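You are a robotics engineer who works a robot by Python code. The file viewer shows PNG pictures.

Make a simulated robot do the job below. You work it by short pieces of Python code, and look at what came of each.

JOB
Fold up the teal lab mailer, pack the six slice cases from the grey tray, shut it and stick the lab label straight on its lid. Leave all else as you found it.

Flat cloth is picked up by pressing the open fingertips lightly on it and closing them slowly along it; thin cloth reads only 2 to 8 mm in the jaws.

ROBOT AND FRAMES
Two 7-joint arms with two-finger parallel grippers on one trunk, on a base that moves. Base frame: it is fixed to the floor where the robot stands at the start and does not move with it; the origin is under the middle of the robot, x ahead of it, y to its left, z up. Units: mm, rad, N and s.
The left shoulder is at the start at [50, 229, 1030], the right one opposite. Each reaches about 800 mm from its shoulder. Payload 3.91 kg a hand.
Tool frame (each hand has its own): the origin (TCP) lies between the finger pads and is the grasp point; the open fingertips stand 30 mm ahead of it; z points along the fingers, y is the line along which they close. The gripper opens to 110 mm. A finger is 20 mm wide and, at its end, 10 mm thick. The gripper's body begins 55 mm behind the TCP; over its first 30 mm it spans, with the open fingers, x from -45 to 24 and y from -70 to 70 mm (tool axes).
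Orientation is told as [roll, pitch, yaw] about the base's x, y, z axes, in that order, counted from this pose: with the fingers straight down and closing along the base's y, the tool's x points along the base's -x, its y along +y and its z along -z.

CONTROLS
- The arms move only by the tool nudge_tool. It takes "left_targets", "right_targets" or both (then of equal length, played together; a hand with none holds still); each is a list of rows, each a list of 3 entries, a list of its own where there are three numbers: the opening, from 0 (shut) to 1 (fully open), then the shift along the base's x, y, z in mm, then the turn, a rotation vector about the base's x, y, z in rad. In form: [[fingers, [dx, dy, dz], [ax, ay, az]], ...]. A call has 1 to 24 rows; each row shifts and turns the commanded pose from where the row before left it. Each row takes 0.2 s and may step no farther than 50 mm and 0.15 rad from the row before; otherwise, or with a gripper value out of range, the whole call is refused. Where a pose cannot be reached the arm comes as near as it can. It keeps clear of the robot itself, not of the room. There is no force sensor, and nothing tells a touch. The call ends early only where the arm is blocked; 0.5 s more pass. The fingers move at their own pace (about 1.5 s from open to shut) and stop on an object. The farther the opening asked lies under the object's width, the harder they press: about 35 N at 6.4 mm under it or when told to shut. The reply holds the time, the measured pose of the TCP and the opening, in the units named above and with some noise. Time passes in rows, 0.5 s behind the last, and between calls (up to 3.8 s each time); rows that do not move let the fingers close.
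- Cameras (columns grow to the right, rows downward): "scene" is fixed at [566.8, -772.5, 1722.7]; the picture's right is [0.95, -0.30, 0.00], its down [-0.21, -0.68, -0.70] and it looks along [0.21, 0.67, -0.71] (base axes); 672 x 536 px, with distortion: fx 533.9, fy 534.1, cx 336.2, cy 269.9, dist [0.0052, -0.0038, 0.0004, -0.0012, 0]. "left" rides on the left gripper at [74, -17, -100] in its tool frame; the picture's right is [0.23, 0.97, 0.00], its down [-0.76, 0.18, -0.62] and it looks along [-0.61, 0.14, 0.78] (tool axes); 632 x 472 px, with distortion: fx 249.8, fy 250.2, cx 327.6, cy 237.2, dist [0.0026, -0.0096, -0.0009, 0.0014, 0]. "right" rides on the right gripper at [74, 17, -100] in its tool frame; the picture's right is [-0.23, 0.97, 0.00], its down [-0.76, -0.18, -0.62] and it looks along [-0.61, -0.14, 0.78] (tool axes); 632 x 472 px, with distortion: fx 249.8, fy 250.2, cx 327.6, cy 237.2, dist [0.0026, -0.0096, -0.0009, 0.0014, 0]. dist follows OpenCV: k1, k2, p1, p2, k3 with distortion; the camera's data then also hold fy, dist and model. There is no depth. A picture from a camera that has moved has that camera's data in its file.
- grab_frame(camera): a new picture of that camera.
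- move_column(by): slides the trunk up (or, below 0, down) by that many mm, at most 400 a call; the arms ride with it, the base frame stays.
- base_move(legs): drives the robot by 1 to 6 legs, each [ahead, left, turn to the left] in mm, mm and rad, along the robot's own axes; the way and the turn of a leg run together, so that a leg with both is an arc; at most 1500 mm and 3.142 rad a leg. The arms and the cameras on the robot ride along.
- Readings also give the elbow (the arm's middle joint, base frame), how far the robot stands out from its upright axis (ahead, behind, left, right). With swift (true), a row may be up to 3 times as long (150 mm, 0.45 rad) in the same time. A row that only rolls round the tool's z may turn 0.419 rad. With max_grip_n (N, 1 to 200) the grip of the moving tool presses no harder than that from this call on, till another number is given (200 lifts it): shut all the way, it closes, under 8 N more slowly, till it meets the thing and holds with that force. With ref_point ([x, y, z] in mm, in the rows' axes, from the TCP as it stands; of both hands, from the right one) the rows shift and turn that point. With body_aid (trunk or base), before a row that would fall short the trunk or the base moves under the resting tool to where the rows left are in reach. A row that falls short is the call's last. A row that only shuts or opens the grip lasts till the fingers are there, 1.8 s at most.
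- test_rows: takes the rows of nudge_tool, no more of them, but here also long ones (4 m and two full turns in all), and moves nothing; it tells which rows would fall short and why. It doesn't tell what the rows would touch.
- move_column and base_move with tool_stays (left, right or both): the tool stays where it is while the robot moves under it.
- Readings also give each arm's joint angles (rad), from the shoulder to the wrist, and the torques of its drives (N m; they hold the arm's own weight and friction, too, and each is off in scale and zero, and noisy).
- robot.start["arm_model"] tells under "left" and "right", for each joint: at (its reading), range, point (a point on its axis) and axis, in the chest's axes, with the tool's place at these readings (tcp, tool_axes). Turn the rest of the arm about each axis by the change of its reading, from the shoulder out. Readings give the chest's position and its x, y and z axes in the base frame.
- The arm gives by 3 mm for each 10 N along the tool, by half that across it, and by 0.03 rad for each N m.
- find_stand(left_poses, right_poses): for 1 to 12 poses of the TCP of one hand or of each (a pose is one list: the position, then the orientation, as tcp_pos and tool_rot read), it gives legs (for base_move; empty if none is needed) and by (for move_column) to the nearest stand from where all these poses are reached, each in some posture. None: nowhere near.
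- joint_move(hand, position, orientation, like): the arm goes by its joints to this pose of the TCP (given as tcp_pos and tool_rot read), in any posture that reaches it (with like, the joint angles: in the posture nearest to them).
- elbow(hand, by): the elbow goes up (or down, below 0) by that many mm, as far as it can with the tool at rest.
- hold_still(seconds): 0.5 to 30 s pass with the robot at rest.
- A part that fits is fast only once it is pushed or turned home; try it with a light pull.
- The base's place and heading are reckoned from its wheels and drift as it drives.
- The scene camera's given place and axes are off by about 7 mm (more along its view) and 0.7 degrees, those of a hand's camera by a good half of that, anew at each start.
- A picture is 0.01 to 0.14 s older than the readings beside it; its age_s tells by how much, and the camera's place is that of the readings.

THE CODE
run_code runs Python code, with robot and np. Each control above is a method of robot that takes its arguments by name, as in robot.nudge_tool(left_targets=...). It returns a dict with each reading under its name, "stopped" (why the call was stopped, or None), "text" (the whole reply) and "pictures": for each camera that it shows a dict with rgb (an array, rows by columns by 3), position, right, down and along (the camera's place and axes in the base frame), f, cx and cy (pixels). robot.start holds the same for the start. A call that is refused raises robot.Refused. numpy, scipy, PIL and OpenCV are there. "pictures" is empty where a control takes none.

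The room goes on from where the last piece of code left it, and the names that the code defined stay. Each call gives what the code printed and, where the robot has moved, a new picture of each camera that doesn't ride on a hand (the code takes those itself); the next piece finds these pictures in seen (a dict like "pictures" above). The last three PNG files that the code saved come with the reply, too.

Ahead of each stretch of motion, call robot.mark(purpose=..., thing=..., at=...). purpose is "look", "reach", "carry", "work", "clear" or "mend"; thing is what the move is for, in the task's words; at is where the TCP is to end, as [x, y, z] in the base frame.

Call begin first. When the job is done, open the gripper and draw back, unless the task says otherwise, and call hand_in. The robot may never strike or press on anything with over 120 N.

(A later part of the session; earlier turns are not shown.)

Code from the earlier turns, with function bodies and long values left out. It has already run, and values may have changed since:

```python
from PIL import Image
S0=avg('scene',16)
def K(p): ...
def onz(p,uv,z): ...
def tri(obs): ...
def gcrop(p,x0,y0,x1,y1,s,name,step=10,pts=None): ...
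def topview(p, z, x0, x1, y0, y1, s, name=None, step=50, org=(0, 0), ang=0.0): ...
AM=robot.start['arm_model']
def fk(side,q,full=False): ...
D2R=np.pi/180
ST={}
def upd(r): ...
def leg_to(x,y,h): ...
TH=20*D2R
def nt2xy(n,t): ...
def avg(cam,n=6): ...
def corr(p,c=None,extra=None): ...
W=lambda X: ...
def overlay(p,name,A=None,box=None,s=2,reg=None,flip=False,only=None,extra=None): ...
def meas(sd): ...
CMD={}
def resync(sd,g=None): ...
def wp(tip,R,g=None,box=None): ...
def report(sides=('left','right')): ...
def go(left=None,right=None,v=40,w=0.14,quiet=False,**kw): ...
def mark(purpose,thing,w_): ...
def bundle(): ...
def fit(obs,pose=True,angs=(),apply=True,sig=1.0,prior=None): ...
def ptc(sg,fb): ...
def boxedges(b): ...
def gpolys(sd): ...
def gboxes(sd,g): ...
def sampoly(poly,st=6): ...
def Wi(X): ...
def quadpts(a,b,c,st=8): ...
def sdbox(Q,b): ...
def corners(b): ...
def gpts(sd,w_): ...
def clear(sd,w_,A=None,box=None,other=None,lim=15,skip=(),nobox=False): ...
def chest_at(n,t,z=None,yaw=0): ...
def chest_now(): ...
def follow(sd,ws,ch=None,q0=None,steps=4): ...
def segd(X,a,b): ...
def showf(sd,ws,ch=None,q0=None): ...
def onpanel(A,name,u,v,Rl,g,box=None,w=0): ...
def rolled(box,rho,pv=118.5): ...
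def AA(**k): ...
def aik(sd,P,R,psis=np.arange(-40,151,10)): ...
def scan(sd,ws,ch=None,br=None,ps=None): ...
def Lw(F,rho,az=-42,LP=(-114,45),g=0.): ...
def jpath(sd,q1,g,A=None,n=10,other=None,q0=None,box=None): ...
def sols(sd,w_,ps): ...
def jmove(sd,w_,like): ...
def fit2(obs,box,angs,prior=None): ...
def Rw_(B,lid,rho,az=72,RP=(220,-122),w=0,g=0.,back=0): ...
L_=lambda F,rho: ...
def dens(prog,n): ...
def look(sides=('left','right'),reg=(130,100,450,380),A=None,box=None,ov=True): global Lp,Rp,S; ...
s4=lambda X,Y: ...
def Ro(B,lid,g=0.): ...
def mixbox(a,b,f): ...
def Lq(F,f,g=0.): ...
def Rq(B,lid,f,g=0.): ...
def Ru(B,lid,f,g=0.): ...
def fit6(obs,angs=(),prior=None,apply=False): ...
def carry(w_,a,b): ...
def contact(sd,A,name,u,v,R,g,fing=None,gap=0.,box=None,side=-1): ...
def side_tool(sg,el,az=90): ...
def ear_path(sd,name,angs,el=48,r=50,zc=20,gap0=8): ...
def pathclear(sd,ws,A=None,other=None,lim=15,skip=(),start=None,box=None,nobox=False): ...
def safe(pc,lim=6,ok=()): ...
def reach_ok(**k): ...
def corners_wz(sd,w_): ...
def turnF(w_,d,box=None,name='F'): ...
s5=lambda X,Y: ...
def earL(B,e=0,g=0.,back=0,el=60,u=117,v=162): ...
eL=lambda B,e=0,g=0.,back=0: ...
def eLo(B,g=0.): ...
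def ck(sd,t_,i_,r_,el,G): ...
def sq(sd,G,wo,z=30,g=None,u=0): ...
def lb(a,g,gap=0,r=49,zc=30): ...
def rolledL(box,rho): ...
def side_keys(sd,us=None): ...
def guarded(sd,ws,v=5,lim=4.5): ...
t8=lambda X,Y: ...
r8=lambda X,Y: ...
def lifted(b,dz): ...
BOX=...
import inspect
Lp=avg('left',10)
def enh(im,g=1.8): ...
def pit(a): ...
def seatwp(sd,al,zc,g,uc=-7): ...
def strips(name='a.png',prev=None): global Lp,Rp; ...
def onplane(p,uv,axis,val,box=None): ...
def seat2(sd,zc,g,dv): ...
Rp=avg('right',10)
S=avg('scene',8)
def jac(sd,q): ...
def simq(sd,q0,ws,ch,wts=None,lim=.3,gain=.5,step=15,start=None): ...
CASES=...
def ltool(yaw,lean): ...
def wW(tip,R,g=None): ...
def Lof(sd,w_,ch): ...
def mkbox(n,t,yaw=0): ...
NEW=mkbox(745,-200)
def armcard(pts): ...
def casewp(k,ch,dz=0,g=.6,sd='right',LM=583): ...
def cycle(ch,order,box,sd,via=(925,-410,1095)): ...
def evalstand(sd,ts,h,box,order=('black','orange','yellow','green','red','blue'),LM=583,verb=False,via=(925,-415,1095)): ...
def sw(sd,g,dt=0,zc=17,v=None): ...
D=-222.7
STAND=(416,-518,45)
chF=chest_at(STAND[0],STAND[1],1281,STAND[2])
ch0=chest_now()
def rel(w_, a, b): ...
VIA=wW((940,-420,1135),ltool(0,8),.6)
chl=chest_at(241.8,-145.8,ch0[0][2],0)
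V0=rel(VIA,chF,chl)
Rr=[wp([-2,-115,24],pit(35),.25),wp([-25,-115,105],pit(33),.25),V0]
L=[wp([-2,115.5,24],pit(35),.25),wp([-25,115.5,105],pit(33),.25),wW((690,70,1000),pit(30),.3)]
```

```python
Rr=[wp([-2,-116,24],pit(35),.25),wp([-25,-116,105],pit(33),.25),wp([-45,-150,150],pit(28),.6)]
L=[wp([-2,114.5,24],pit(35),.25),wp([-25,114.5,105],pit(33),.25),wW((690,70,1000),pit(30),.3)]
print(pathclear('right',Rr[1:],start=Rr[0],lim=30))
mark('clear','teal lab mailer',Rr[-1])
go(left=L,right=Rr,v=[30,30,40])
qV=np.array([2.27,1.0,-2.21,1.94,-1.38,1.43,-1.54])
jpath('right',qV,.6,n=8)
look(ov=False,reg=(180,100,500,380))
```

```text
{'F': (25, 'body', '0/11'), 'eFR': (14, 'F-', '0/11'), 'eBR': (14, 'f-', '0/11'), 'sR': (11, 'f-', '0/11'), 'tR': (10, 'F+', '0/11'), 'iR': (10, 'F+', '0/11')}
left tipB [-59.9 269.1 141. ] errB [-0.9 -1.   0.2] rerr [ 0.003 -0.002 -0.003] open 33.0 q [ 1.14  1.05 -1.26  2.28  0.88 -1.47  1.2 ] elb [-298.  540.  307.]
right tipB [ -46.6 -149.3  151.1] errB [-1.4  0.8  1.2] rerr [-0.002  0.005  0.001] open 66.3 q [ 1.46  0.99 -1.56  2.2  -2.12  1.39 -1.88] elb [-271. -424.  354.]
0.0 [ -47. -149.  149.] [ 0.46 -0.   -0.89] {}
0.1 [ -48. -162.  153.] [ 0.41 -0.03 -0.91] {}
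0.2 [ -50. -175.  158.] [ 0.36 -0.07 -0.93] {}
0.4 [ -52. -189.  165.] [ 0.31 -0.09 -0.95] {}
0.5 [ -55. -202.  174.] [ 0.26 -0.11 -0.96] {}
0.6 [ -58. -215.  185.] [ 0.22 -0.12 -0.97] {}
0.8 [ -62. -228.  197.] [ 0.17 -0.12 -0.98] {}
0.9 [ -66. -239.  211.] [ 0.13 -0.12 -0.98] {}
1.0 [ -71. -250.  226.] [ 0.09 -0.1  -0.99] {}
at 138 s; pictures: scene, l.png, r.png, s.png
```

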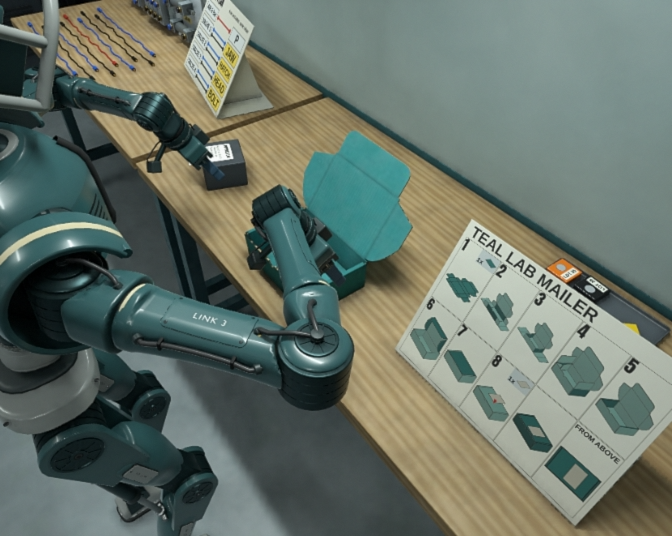

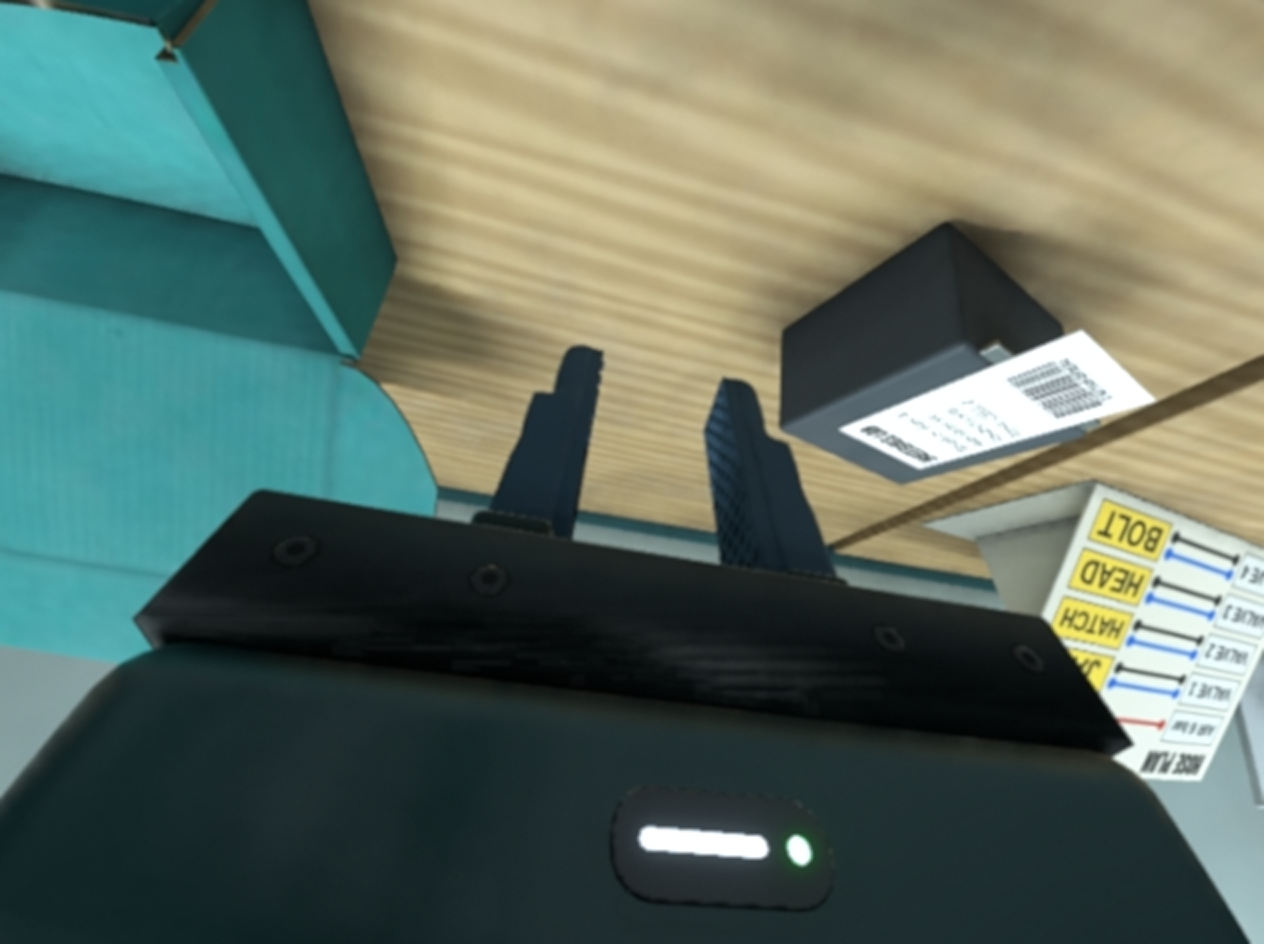

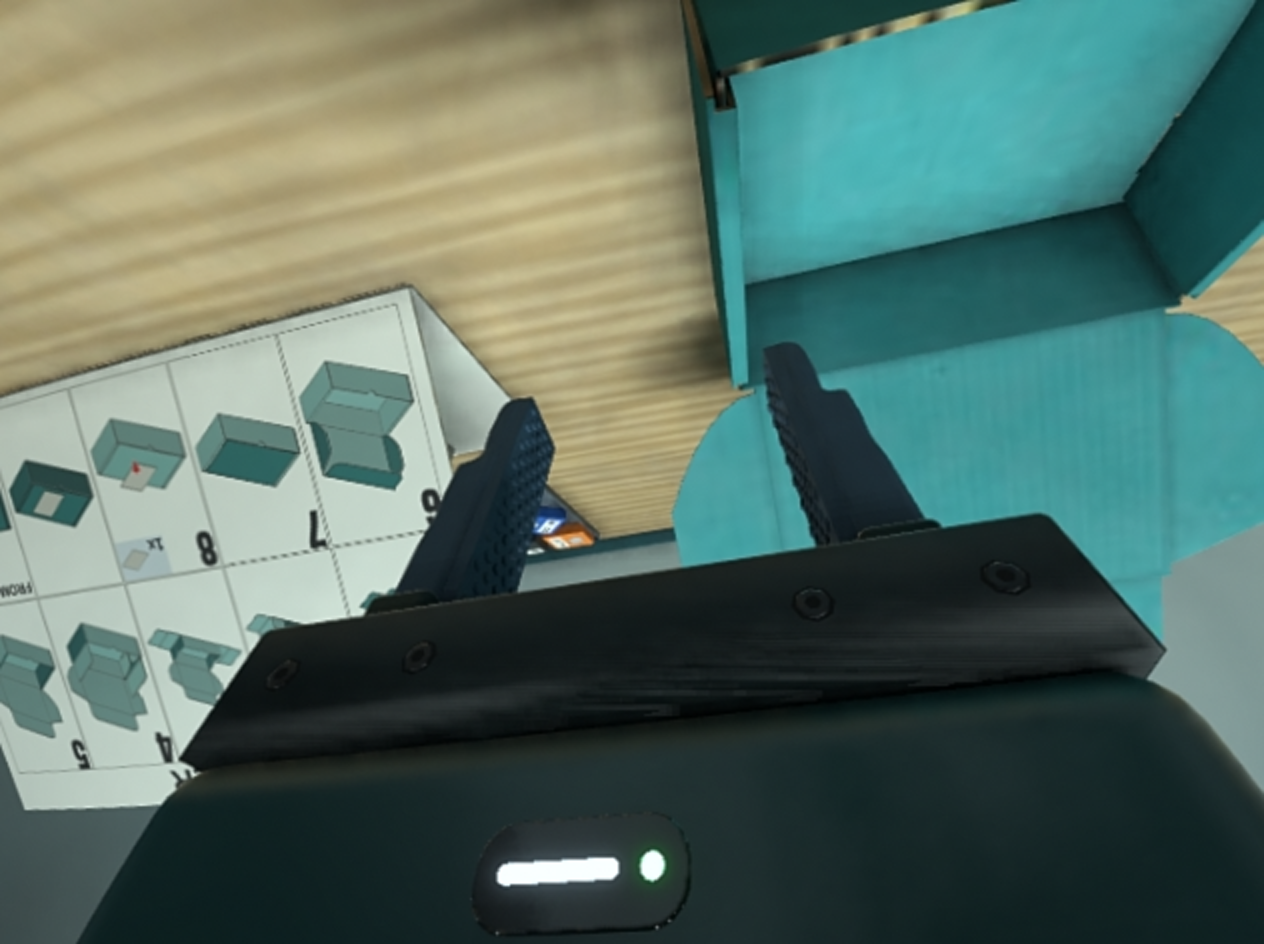

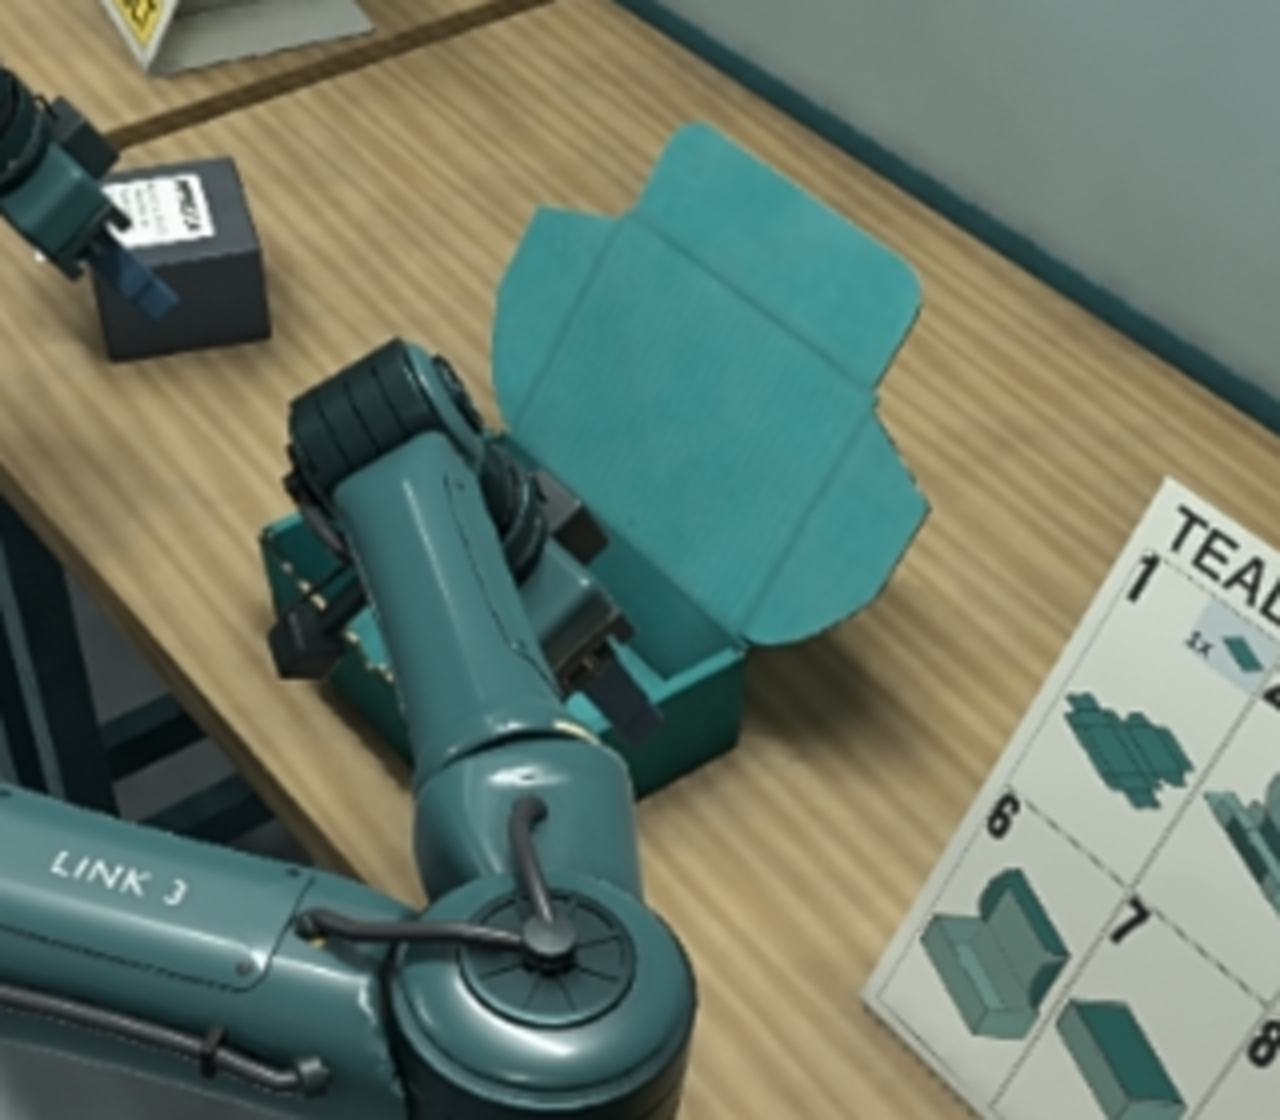

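```python
Lb,Rb,Sb=Lp,Rp,S
h=lambda X,Y:np.array([X/2-.5,Y/2-.5])
s4b=lambda X,Y:np.array([180+X/4-.5,100+Y/4-.5])
obs=[(Rb,'floor',(74.7,110,1.3),h(1122,201)),(Lb,'sL',(77,118.5,-1.3),h(397,259)),(Lb,'sL',(77,190,-1.3),h(359,359)),(Rb,'sR',(77,-190,-1.3),h(733,388)),(Rb,'sR',(-77,-190,-1.3),h(706,97)),(Lb,'sL',(-77,190,-1.3),h(176,50)),
 (Sb,'wR',(270,-170),s4b(930,508)),(Sb,'wL',(270,170),s4b(537,208)),(Sb,'sR',(77,-118.5,-1.3),s4b(738,743))]
fit(obs,angs=('lid',))
src=inspect.getsource(evalstand).replace('nc=575-','nc=NCL-');exec(src)
for NCL in (575,555,540): evalstand('right',-645,45,BOX,via=(940,-420,1135),order=('orange','black','yellow','green','red','blue'))
```

```text
res [[-2.1, 0.7], [0.2, -0.8], [-0.5, -1.9], [0.3, -0.4], [0.7, 1.0], [1.1, -1.8], [-0.0, 0.5], [0.2, -1.0], [-0.1, 0.7]]
box W [ 749.5 -199.2  859.3] yaw -0.39 {'lid': np.float64(-34.8)}
right ts -645 h 45 box [ 749. -199.] LM 583 c 416 -518 ps 105 pick [45, 47, 52, 39, 55, 58] place [89, 111, 77, 74, 69, 94] err 0 m 0.1 lean [16, 16, 2, 0, 0, 0]
right ts -645 h 45 box [ 749. -199.] LM 583 c 396 -518 ps 105 pick [35, 35, 41, 35, 45, 46] place [91, 100, 88, 76, 76, 100] err 0 m 0.17 lean [22, 22, 8, 0, 0, 0]
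right ts -645 h 45 box [ 749. -199.] LM 583 c 381 -518 ps 105 pick [24, 22, 32, 31, 36, 35] place [82, 90, 89, 78, 82, 107] err 0 m 0.15 lean [28, 26, 14, 0, 0, 0]
at 138 s; pictures: none, as the robot has not moved
```

```python
STAND=(406,-518,45);chF=chest_at(STAND[0],STAND[1],1281,STAND[2])
VIA=wW((930,-420,1135),ltool(0,8),.6);V0=rel(VIA,chF,chl)
mark('reach','slice cases in the grey tray',VIA)
jmove('right',V0,qV)
r=upd(robot.move_column(by=float(ST['trunk travel left (down, up)'][1])-1));print(r['stopped'],ST['chest position'],ST['trunk travel left (down, up)'])
S=avg('scene',8);Shigh=S;gcrop(S,0,250,250,536,4,'s.png',step=20)
x,y=nt2xy(STAND[0],STAND[1]);leg=leg_to(x,y,TH+STAND[2]*D2R);print(leg)
r=upd(robot.base_move(legs=[leg]));print(r['stopped'],r['t'],ST['robot x, y, heading'],W(np.r_[ST['robot x, y, heading'][:2],0]),ST['chest position'])
resync('left');resync('right');report()
look(ov=True,reg=(130,100,450,380))
```

```text
None 140.1
right tipB [ -65.  -248.   227.8] errB [1.1 0.2 0.1] rerr [ 0.001 -0.002 -0.004] open 66.3 q [ 2.2   1.01 -2.12  1.93 -1.41  1.47 -1.52] elb [-309. -430.  472.]
None [277.2, -55.2, 1279.9] [-502.0, 1.0]
[9.505947234360596, -417.3445551814459, 0.7854640137963143]
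None 145.4 [565.1, -352.8, 1.142] [ 410.35559344 -524.79913961    0.        ] [562.7, -354.2, 1279.6]
left tipB [-184.5  144.5  191.2] errB [0. 0. 0.] rerr [0. 0. 0.] open 33.0 q [ 1.17  1.05 -1.28  2.28  0.9  -1.46  1.2 ] elb [-545.  163.  359.]
right tipB [ 181.4 -220.1  277.7] errB [0. 0. 0.] rerr [0. 0. 0.] open 66.3 q [ 2.22  1.   -2.13  1.93 -1.4   1.47 -1.53] elb [ 145. -519.  520.]
at 145 s; pictures: scene, l.png, r.png, s.png
```

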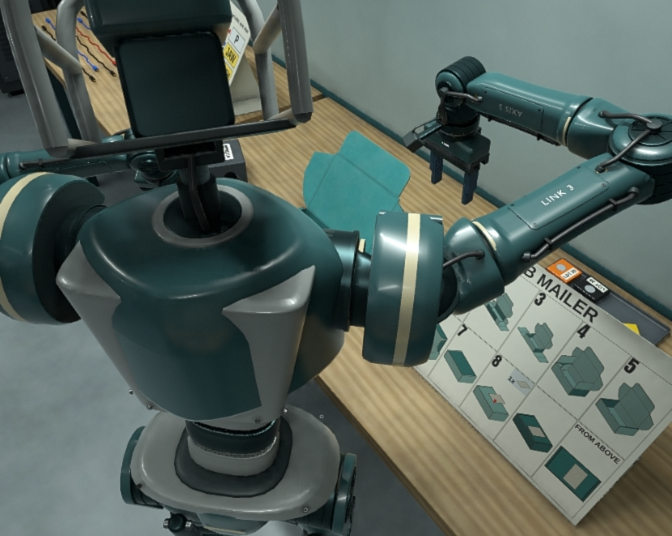

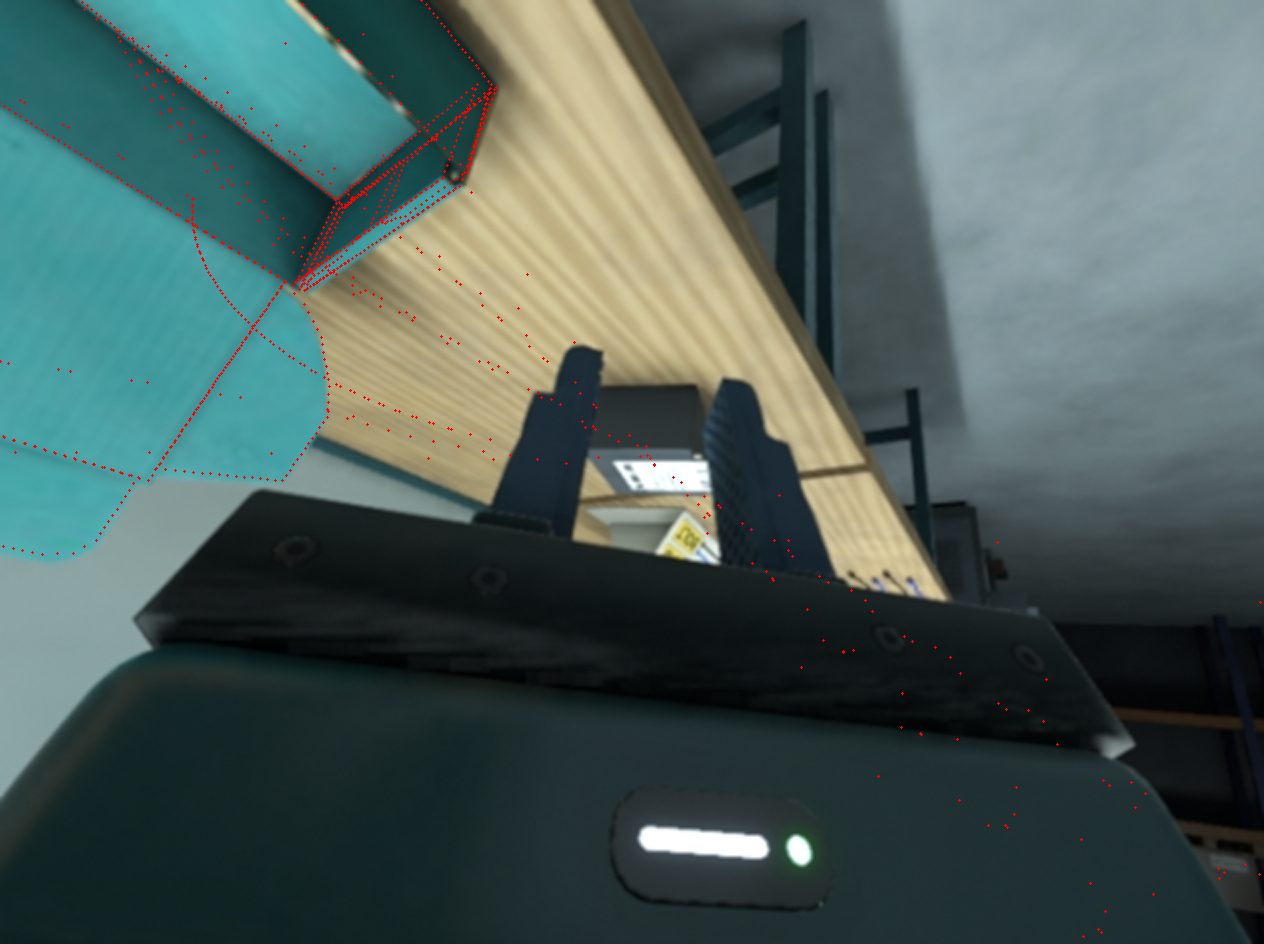

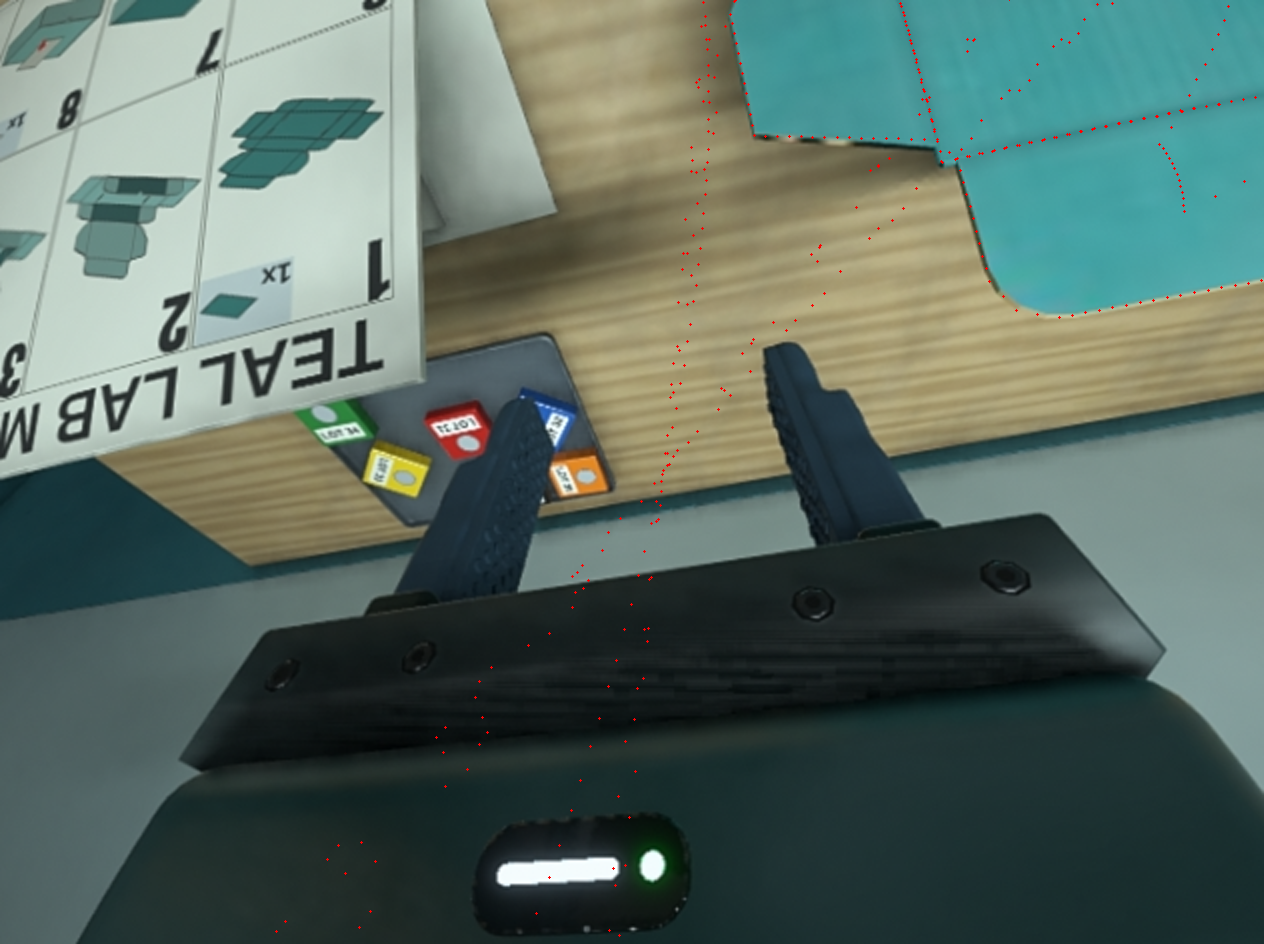

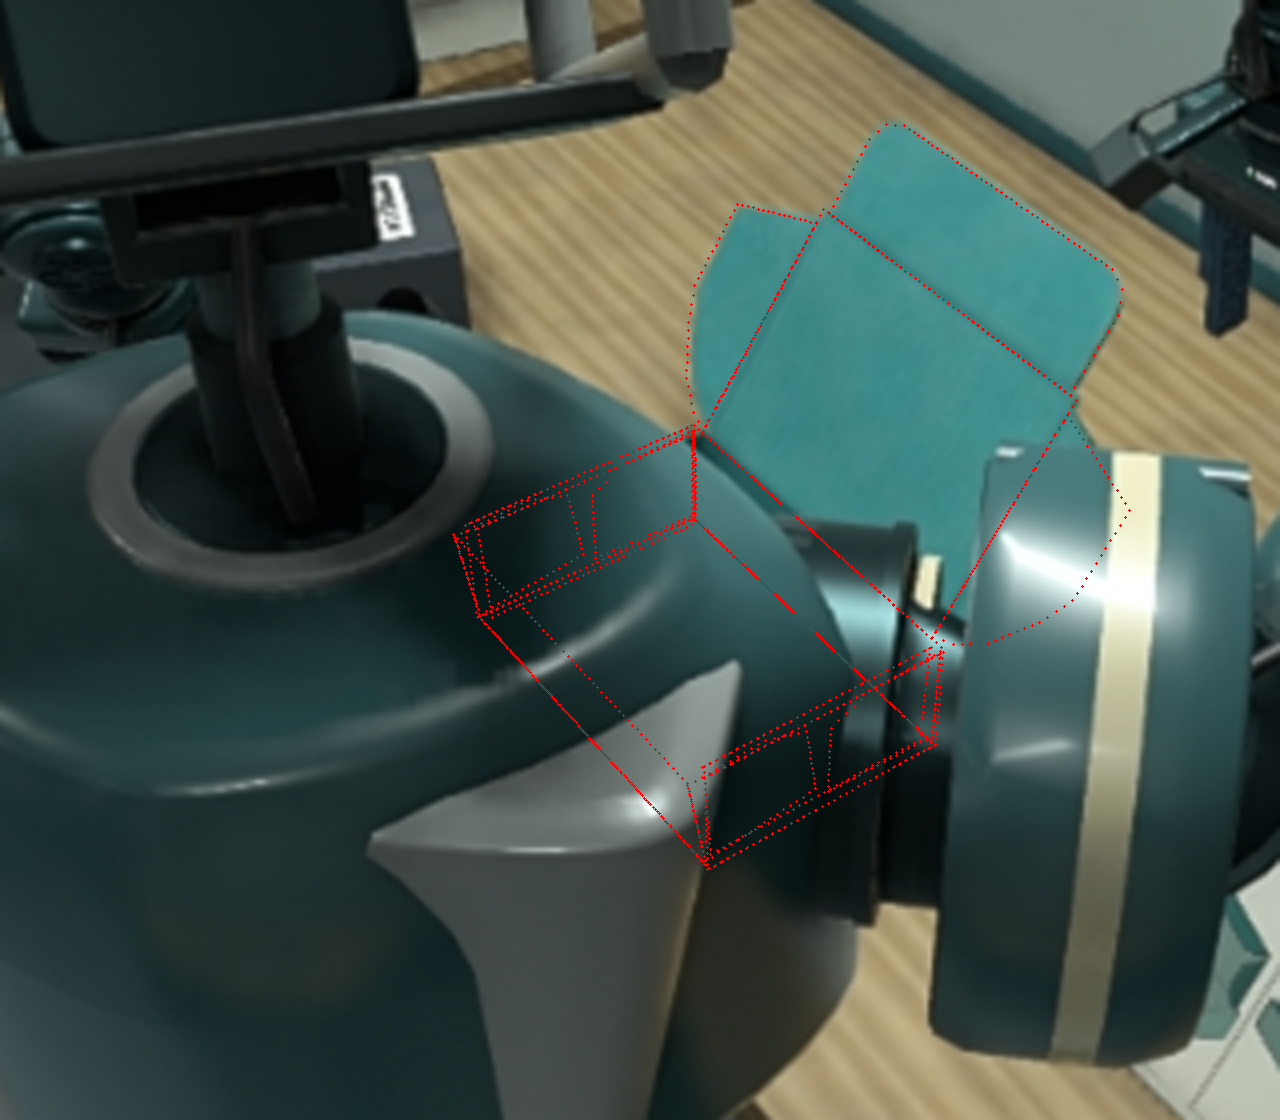

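```python
Rv0=avg('right',10)
topview(corr(Rv0),878,1000,1290,-840,-480,3.2,'a.png',org=(0,0),ang=TH)
X,e=tri([(corr(Rv0),h(424,381)),(corr(S0),np.array([471.5,219]))]);print('card corner',W(X).round(1),e)
print('plate corner',W(onz(corr(Rv0),h(557,211),861)).round(1))
print('tray FL',W(onz(corr(Rv0),h(553,332),865)).round(1))
```

```text
card corner [ 914.9 -489.1 1123.6] [0.3390892599494218, 0.3390892599496672]
plate corner [ 955.2 -490.1  861. ]
tray FL [1045.3 -526.7  865. ]
at 145 s; pictures: a.png
```

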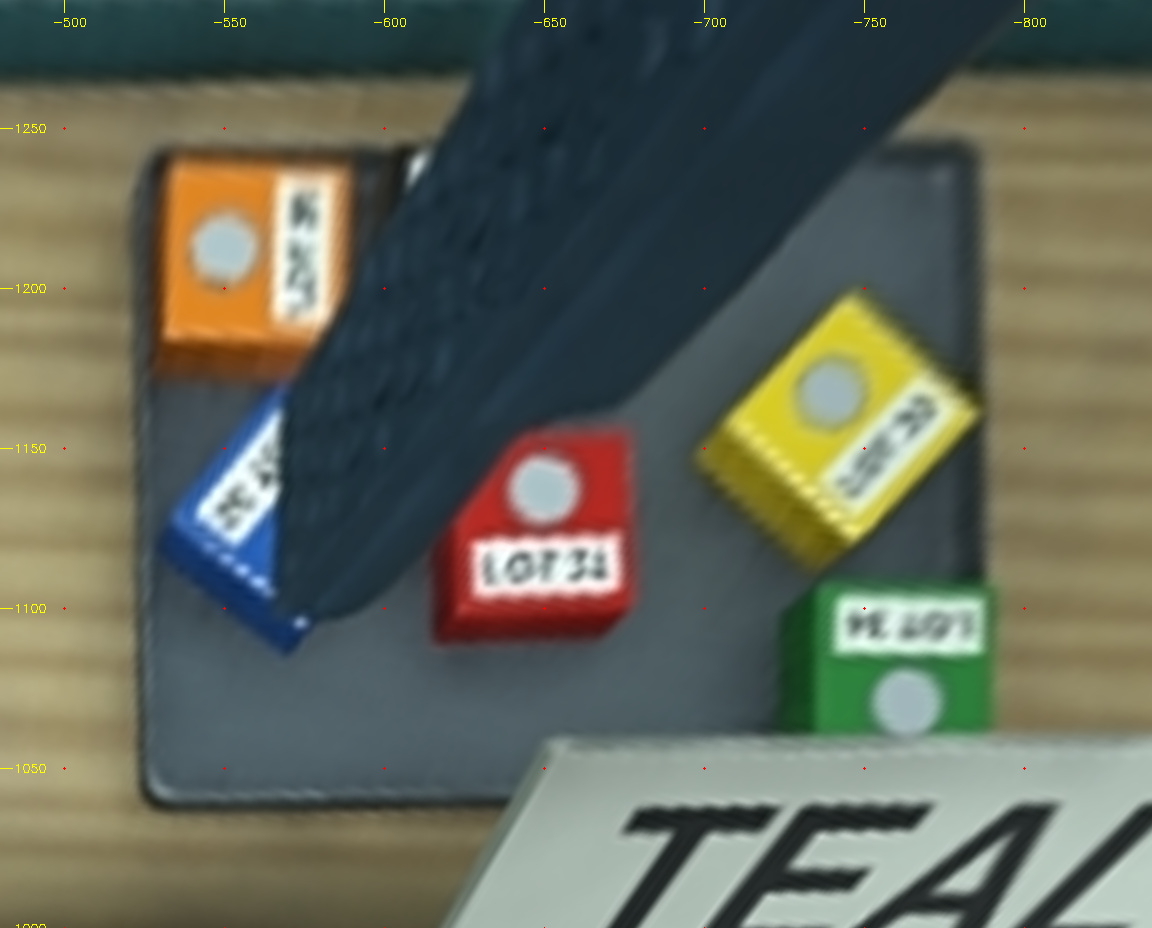

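```python
CASES.update(orange=(1212,-559,0),black=(1215,-634,0),red=(1127,-649,0),yellow=(1159,-746,45),green=(1079,-763,0),blue=(1131,-574,37))
ch=chest_now();print('shoulder',W(ch[0]+ch[1]@[50,-229,0]).round(0))
def check(ws,sd='right',q0=None,start=None,lim=30,A=None):
    o=simq(sd,q0 if q0 is not None else ST[sd+'_joint angles'],ws,chest_now(),gain=1.,step=20);rg=np.array(AM[sd]['range'])
    print('arm-card',round(min(armcard(x[2]) for x in o)),'ik err',round(max(x[3] for x in o)),'margin',round(min(np.minimum(x[1]-rg[:,0],rg[:,1]-x[1]).min() for x in o),2),'q',o[-1][1].round(2),'elb',W(o[-1][2][3]).round(0),'L',round(max(Lof(sd,w_,chest_now()) for w_ in ws)),pathclear(sd,ws,A,lim=lim,start=start))
    return o[-1][1]
for k in CASES: w_,l=casewp(k,ch);print(k,l,round(Lof('right',w_,ch)))
ws=[wW((1060,-450,1110),ltool(0,14),.6),wW((1180,-555,1000),ltool(0,19),.6)]
check(ws)
mark('reach','orange slice case',wW((1212,-559,870),ltool(0,19)))
go(right=ws,v=45)
print(W(ST['right_elbow']).round(0),ST['chest position'])
Rv1=avg('right',10);overlay(Rv1,'r.png',only=[])
topview(corr(Rv1),878,1000,1290,-840,-480,3.2,'a.png',org=(0,0),ang=TH)
```

```text
shoulder [ 606. -650. 1279.]
blue 0 564
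red 0 555
green 0 523
yellow 4 582
orange 18 582
black 18 578
arm-card 117 ik err 0 margin 0.29 q [ 1.87  1.16 -2.27  1.26 -1.6   1.   -2.2 ] elb [ 900. -747. 1308.] L 516 {}
right tipB [ 432.2 -351.8  140.5] errB [-0.8  1.1 -0.3] rerr [-0.004 -0.004 -0.   ] open 66.3 q [ 1.78  1.17 -2.12  1.25 -1.66  1.04 -2.2 ] elb [ 155. -547.  439.]
[ 901. -748. 1298.] [561.4, -355.4, 1280.1]
at 147 s; pictures: scene, r.png, a.png
```

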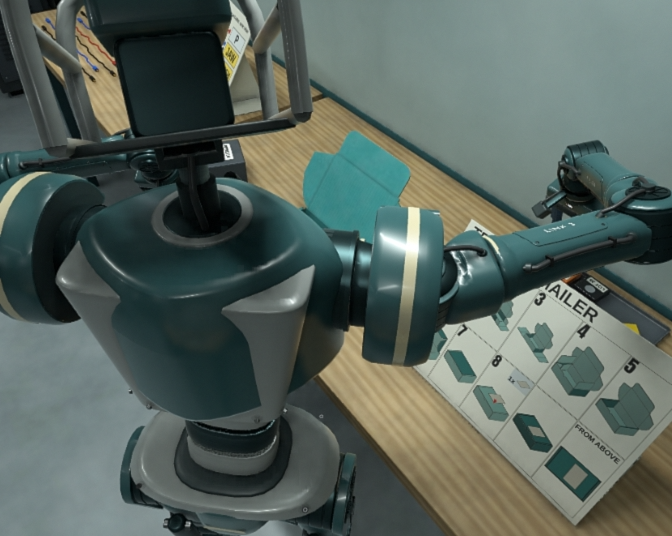

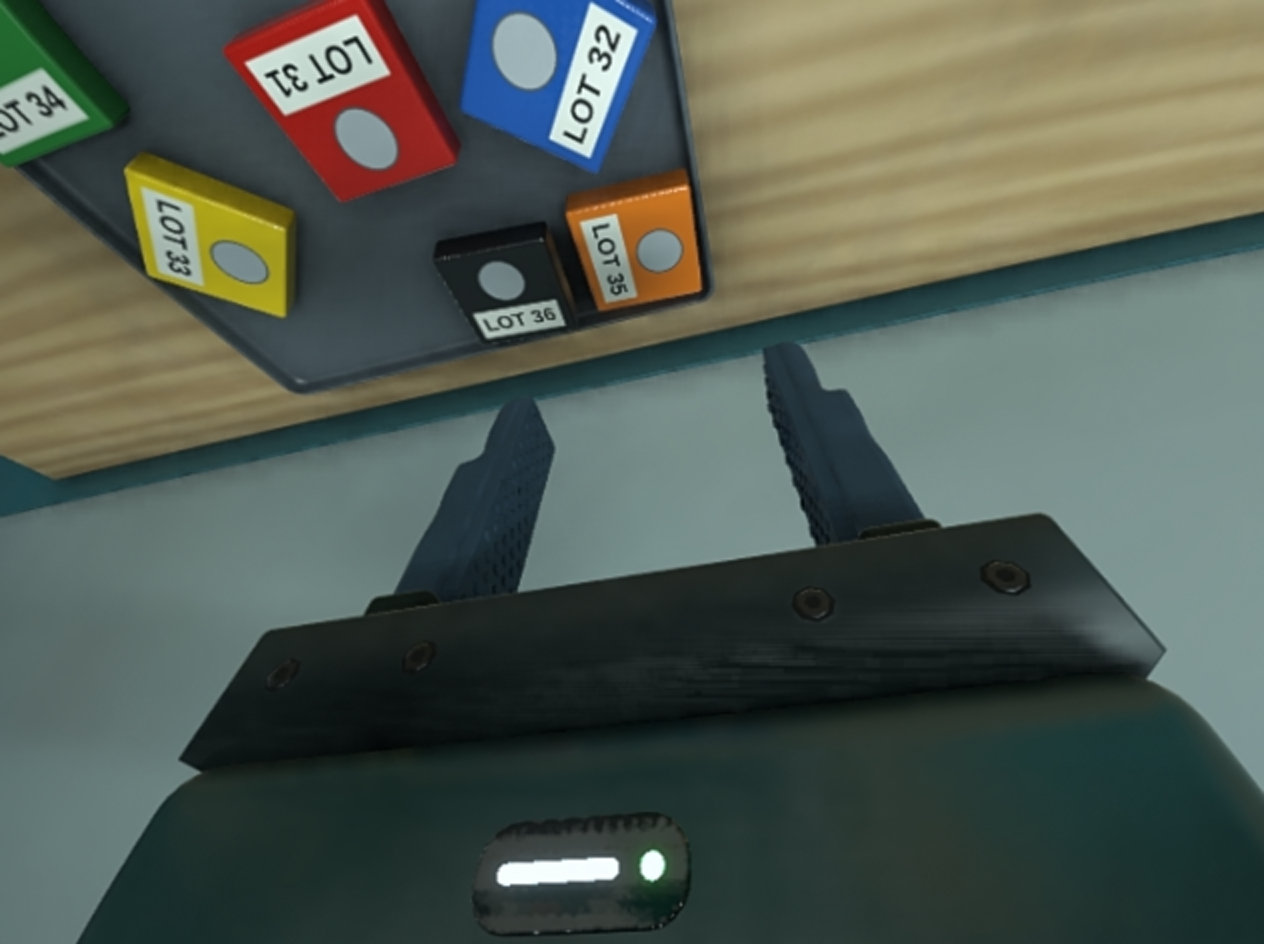

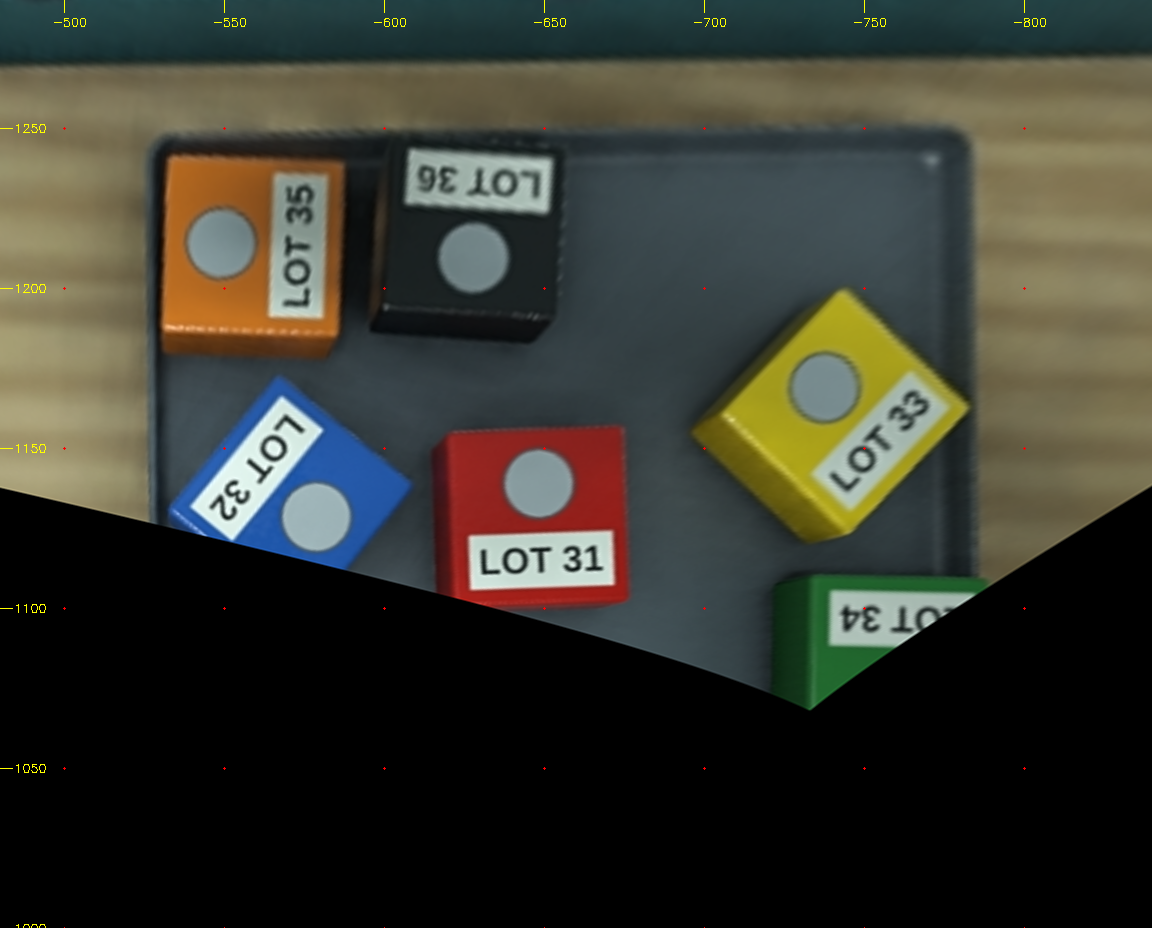

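```python
CASES.update(orange=(1214,-559,1.6),black=(1219,-628.5,3),red=(1128.5,-648,-1.5),yellow=(1161,-744,45),green=(1081,-761,1.5),blue=(1134.5,-571,39))
def realcard():
    ch=chest_now();return round(armcard(fk('right',np.array(ST['right_joint angles']),True)[2]@ch[1].T+ch[0]))
ws=[wW((1210,-559,905),ltool(-1.6,19),.555)]
q=check(ws);check([wW((1214,-559,870),ltool(-1.6,19),.555)],q0=q,start=ws[0])
go(right=ws,v=30)
print(W(ST['right_elbow']).round(0),ST['chest position'],realcard())
Rv2=avg('right',10);overlay(Rv2,'r.png',only=[])
topview(corr(Rv2),877.5,1150,1270,-680,-500,6,'a.png',org=(0,0),ang=TH,step=10)
```

```text
arm-card 60 ik err 0 margin 0.44 q [ 1.47  0.99 -2.1   0.89 -1.47  0.82 -2.34] elb [ 910. -696. 1252.] L 567 {}
arm-card 34 ik err 0 margin 0.49 q [ 1.35  0.91 -2.07  0.75 -1.39  0.76 -2.41] elb [ 909. -676. 1227.] L 582 {'table': (7, 'f-', '2/3')}
right tipB [ 462.6 -355.1   45.7] errB [-0.5  1.4 -0.1] rerr [ 0.004 -0.002 -0.003] open 61.2 q [ 1.46  1.   -2.08  0.9  -1.5   0.82 -2.32] elb [ 164. -493.  390.]
[ 910. -693. 1249.] [561.5, -355.5, 1280.1] 58
at 149 s; pictures: scene, r.png, a.png
```

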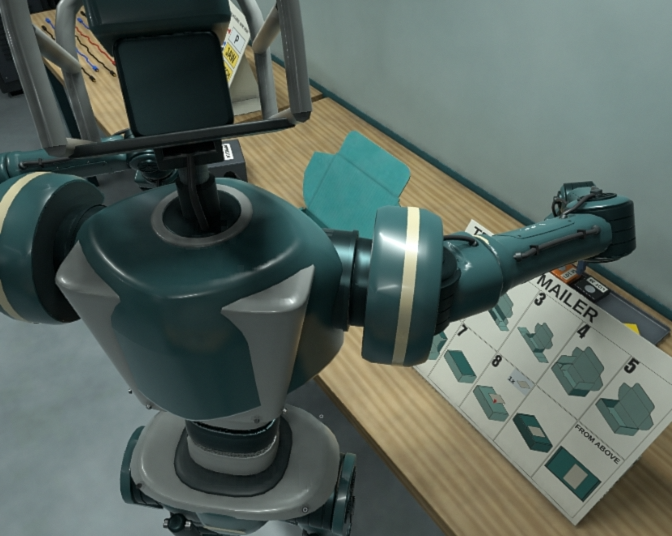

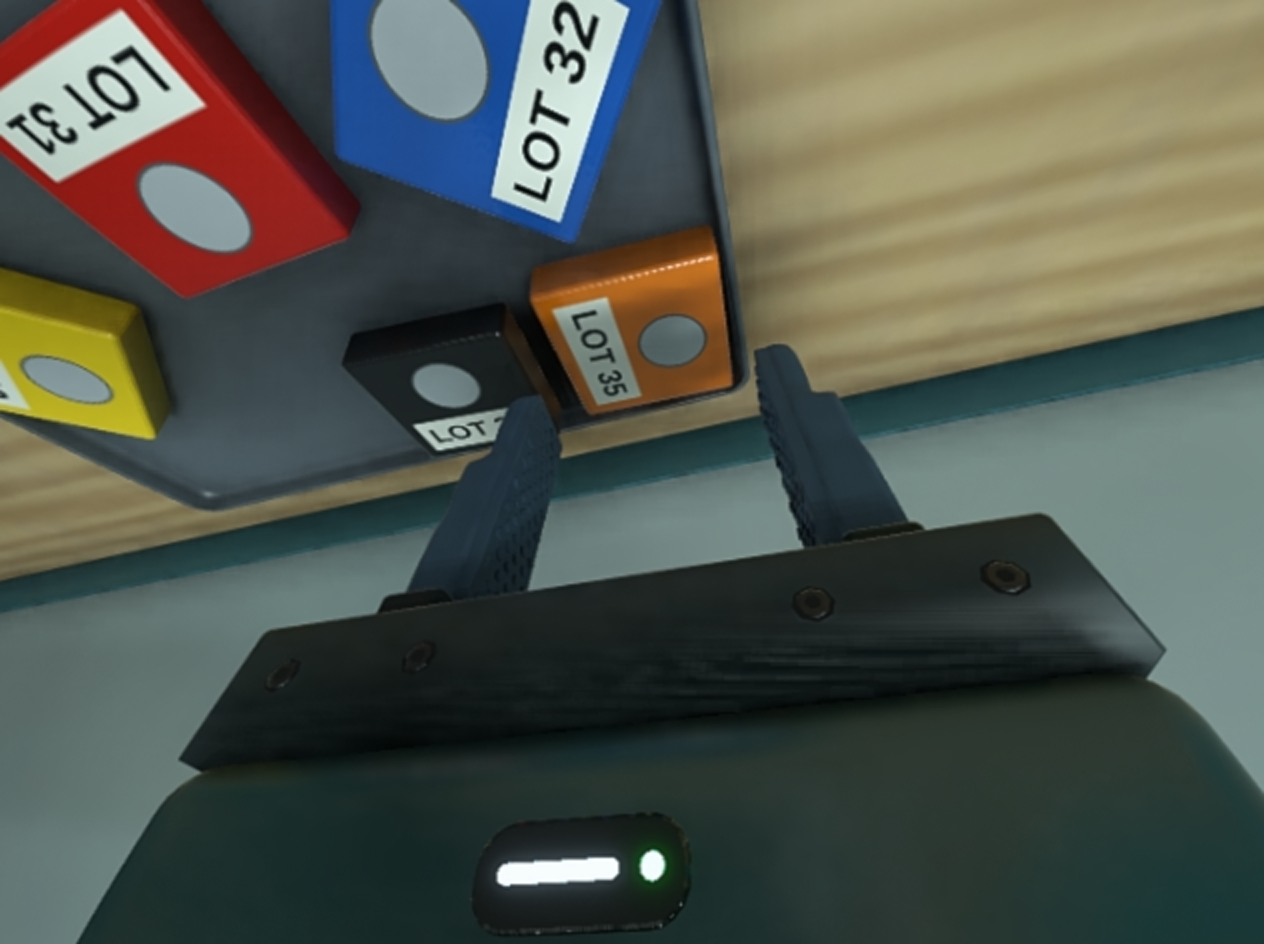

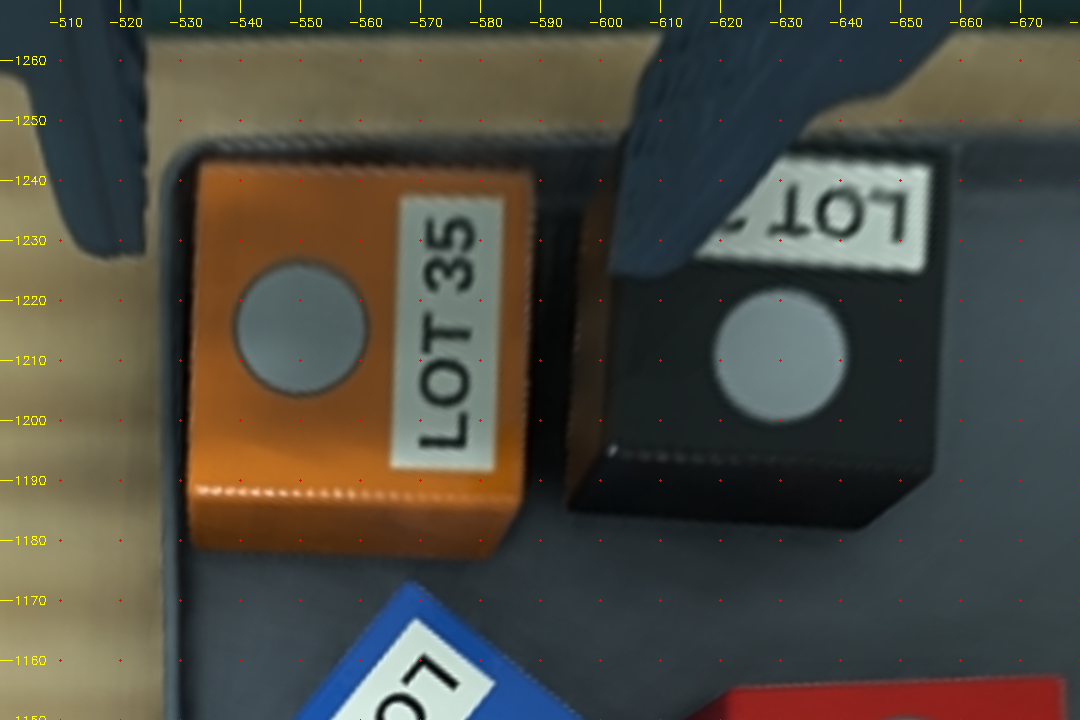

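```python
a=topview(corr(Rv1),878,1160,1270,-800,-700,6,None,org=(0,0),ang=TH,step=10);b=topview(corr(Rv2),878,1160,1270,-800,-700,6,None,org=(0,0),ang=TH,step=10)
Image.fromarray(enh(np.hstack([a,b]),1.6)).save('a.png')
gcrop(enh(Rv2['rgb'],1.8),320,90,400,210,9,'r.png')
print([W(corr(p)['position']).round(1) for p in (Rv0,Rv1,Rv2)])
```

```text
[array([ 839.3, -402.6, 1254.3]), array([1069.9, -534.7, 1095.9]), array([1099.7, -537. , 1002.6])]
at 149 s; pictures: a.png, r.png
```

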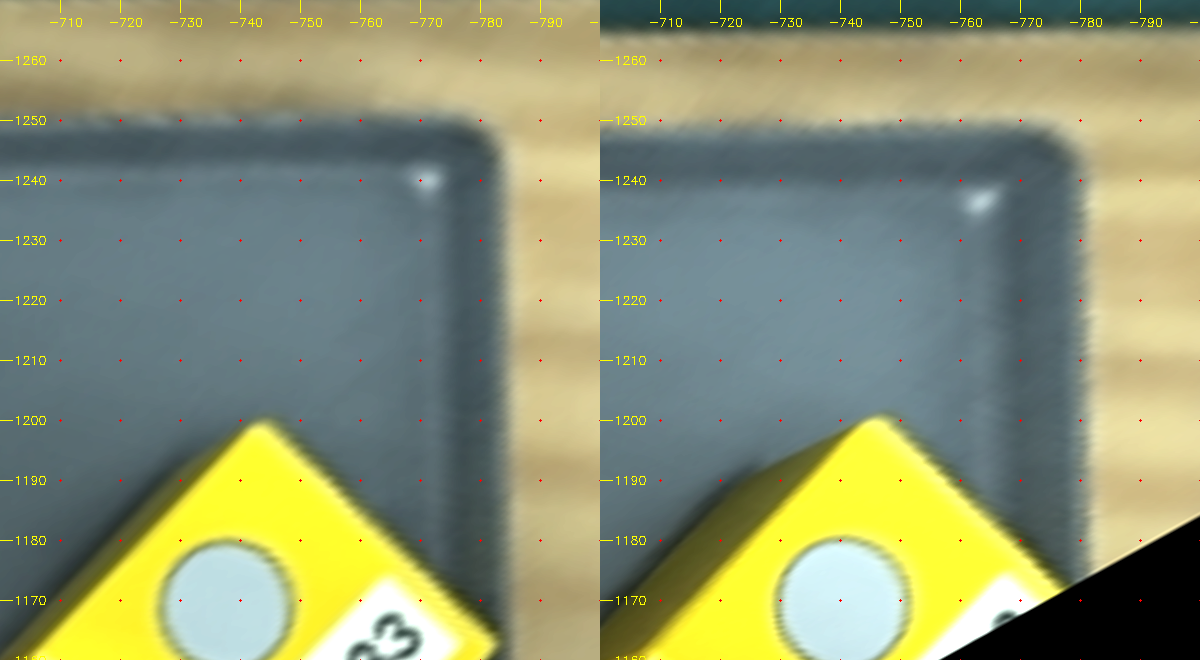

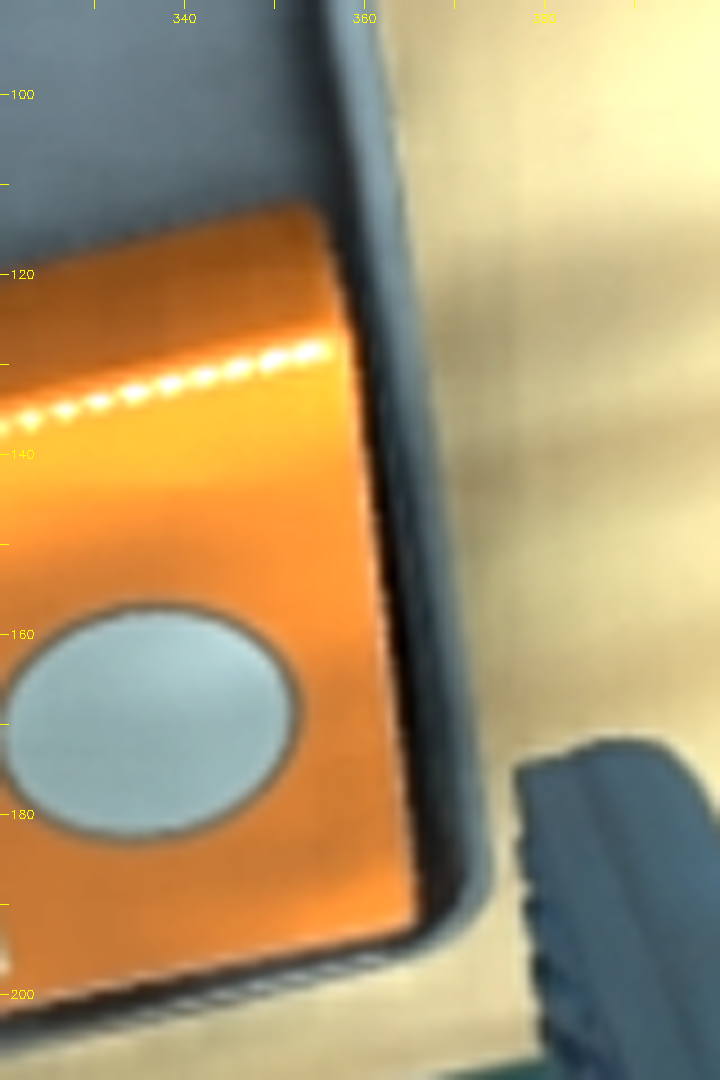

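```python
_gb=gboxes;HOLD=[False]
def gboxes(sd,g):
    G=_gb(sd,g)
    if HOLD[0] and sd=='right': G['case']=[(-32,32),(-28,28),(18,50)]
    return G
G0=wW((1213,-560.2,875.8),ltool(-1.6,19),.555)
check([G0])
go(right=[wW((1213,-560.2,886),ltool(-1.6,19),.555),G0],v=[20,6])
print(W(meas('right')[0]+30*meas('right')[1][:,2]).round(1),realcard(),ST['chest position'])
e=(meas('right')[0]-CMD['right'][0])[2]
if e<1.5:
    go(right=[(G0[0],G0[1],0.)],max_grip_n=15)
    print(W(meas('right')[0]+30*meas('right')[1][:,2]).round(1))
Rp=avg('right',4);overlay(Rp,'r.png',only=[])
```

```text
arm-card 38 ik err 0 margin 0.51 q [ 1.36  0.94 -2.05  0.78 -1.43  0.77 -2.39] elb [ 909. -682. 1230.] L 579 {'table': (13, 'f-', '1/2')}
right tipB [ 466.6 -357.4   23.4] errB [0.4 0.6 6.8] rerr [-0.007 -0.008 -0.004] open 61.3 q [ 1.38  0.94 -2.05  0.8  -1.45  0.78 -2.37] elb [ 164. -481.  376.]
[1213.6 -559.8  882.7] 41 [559.5, -354.5, 1280.1]
at 150 s; pictures: scene, r.png
```

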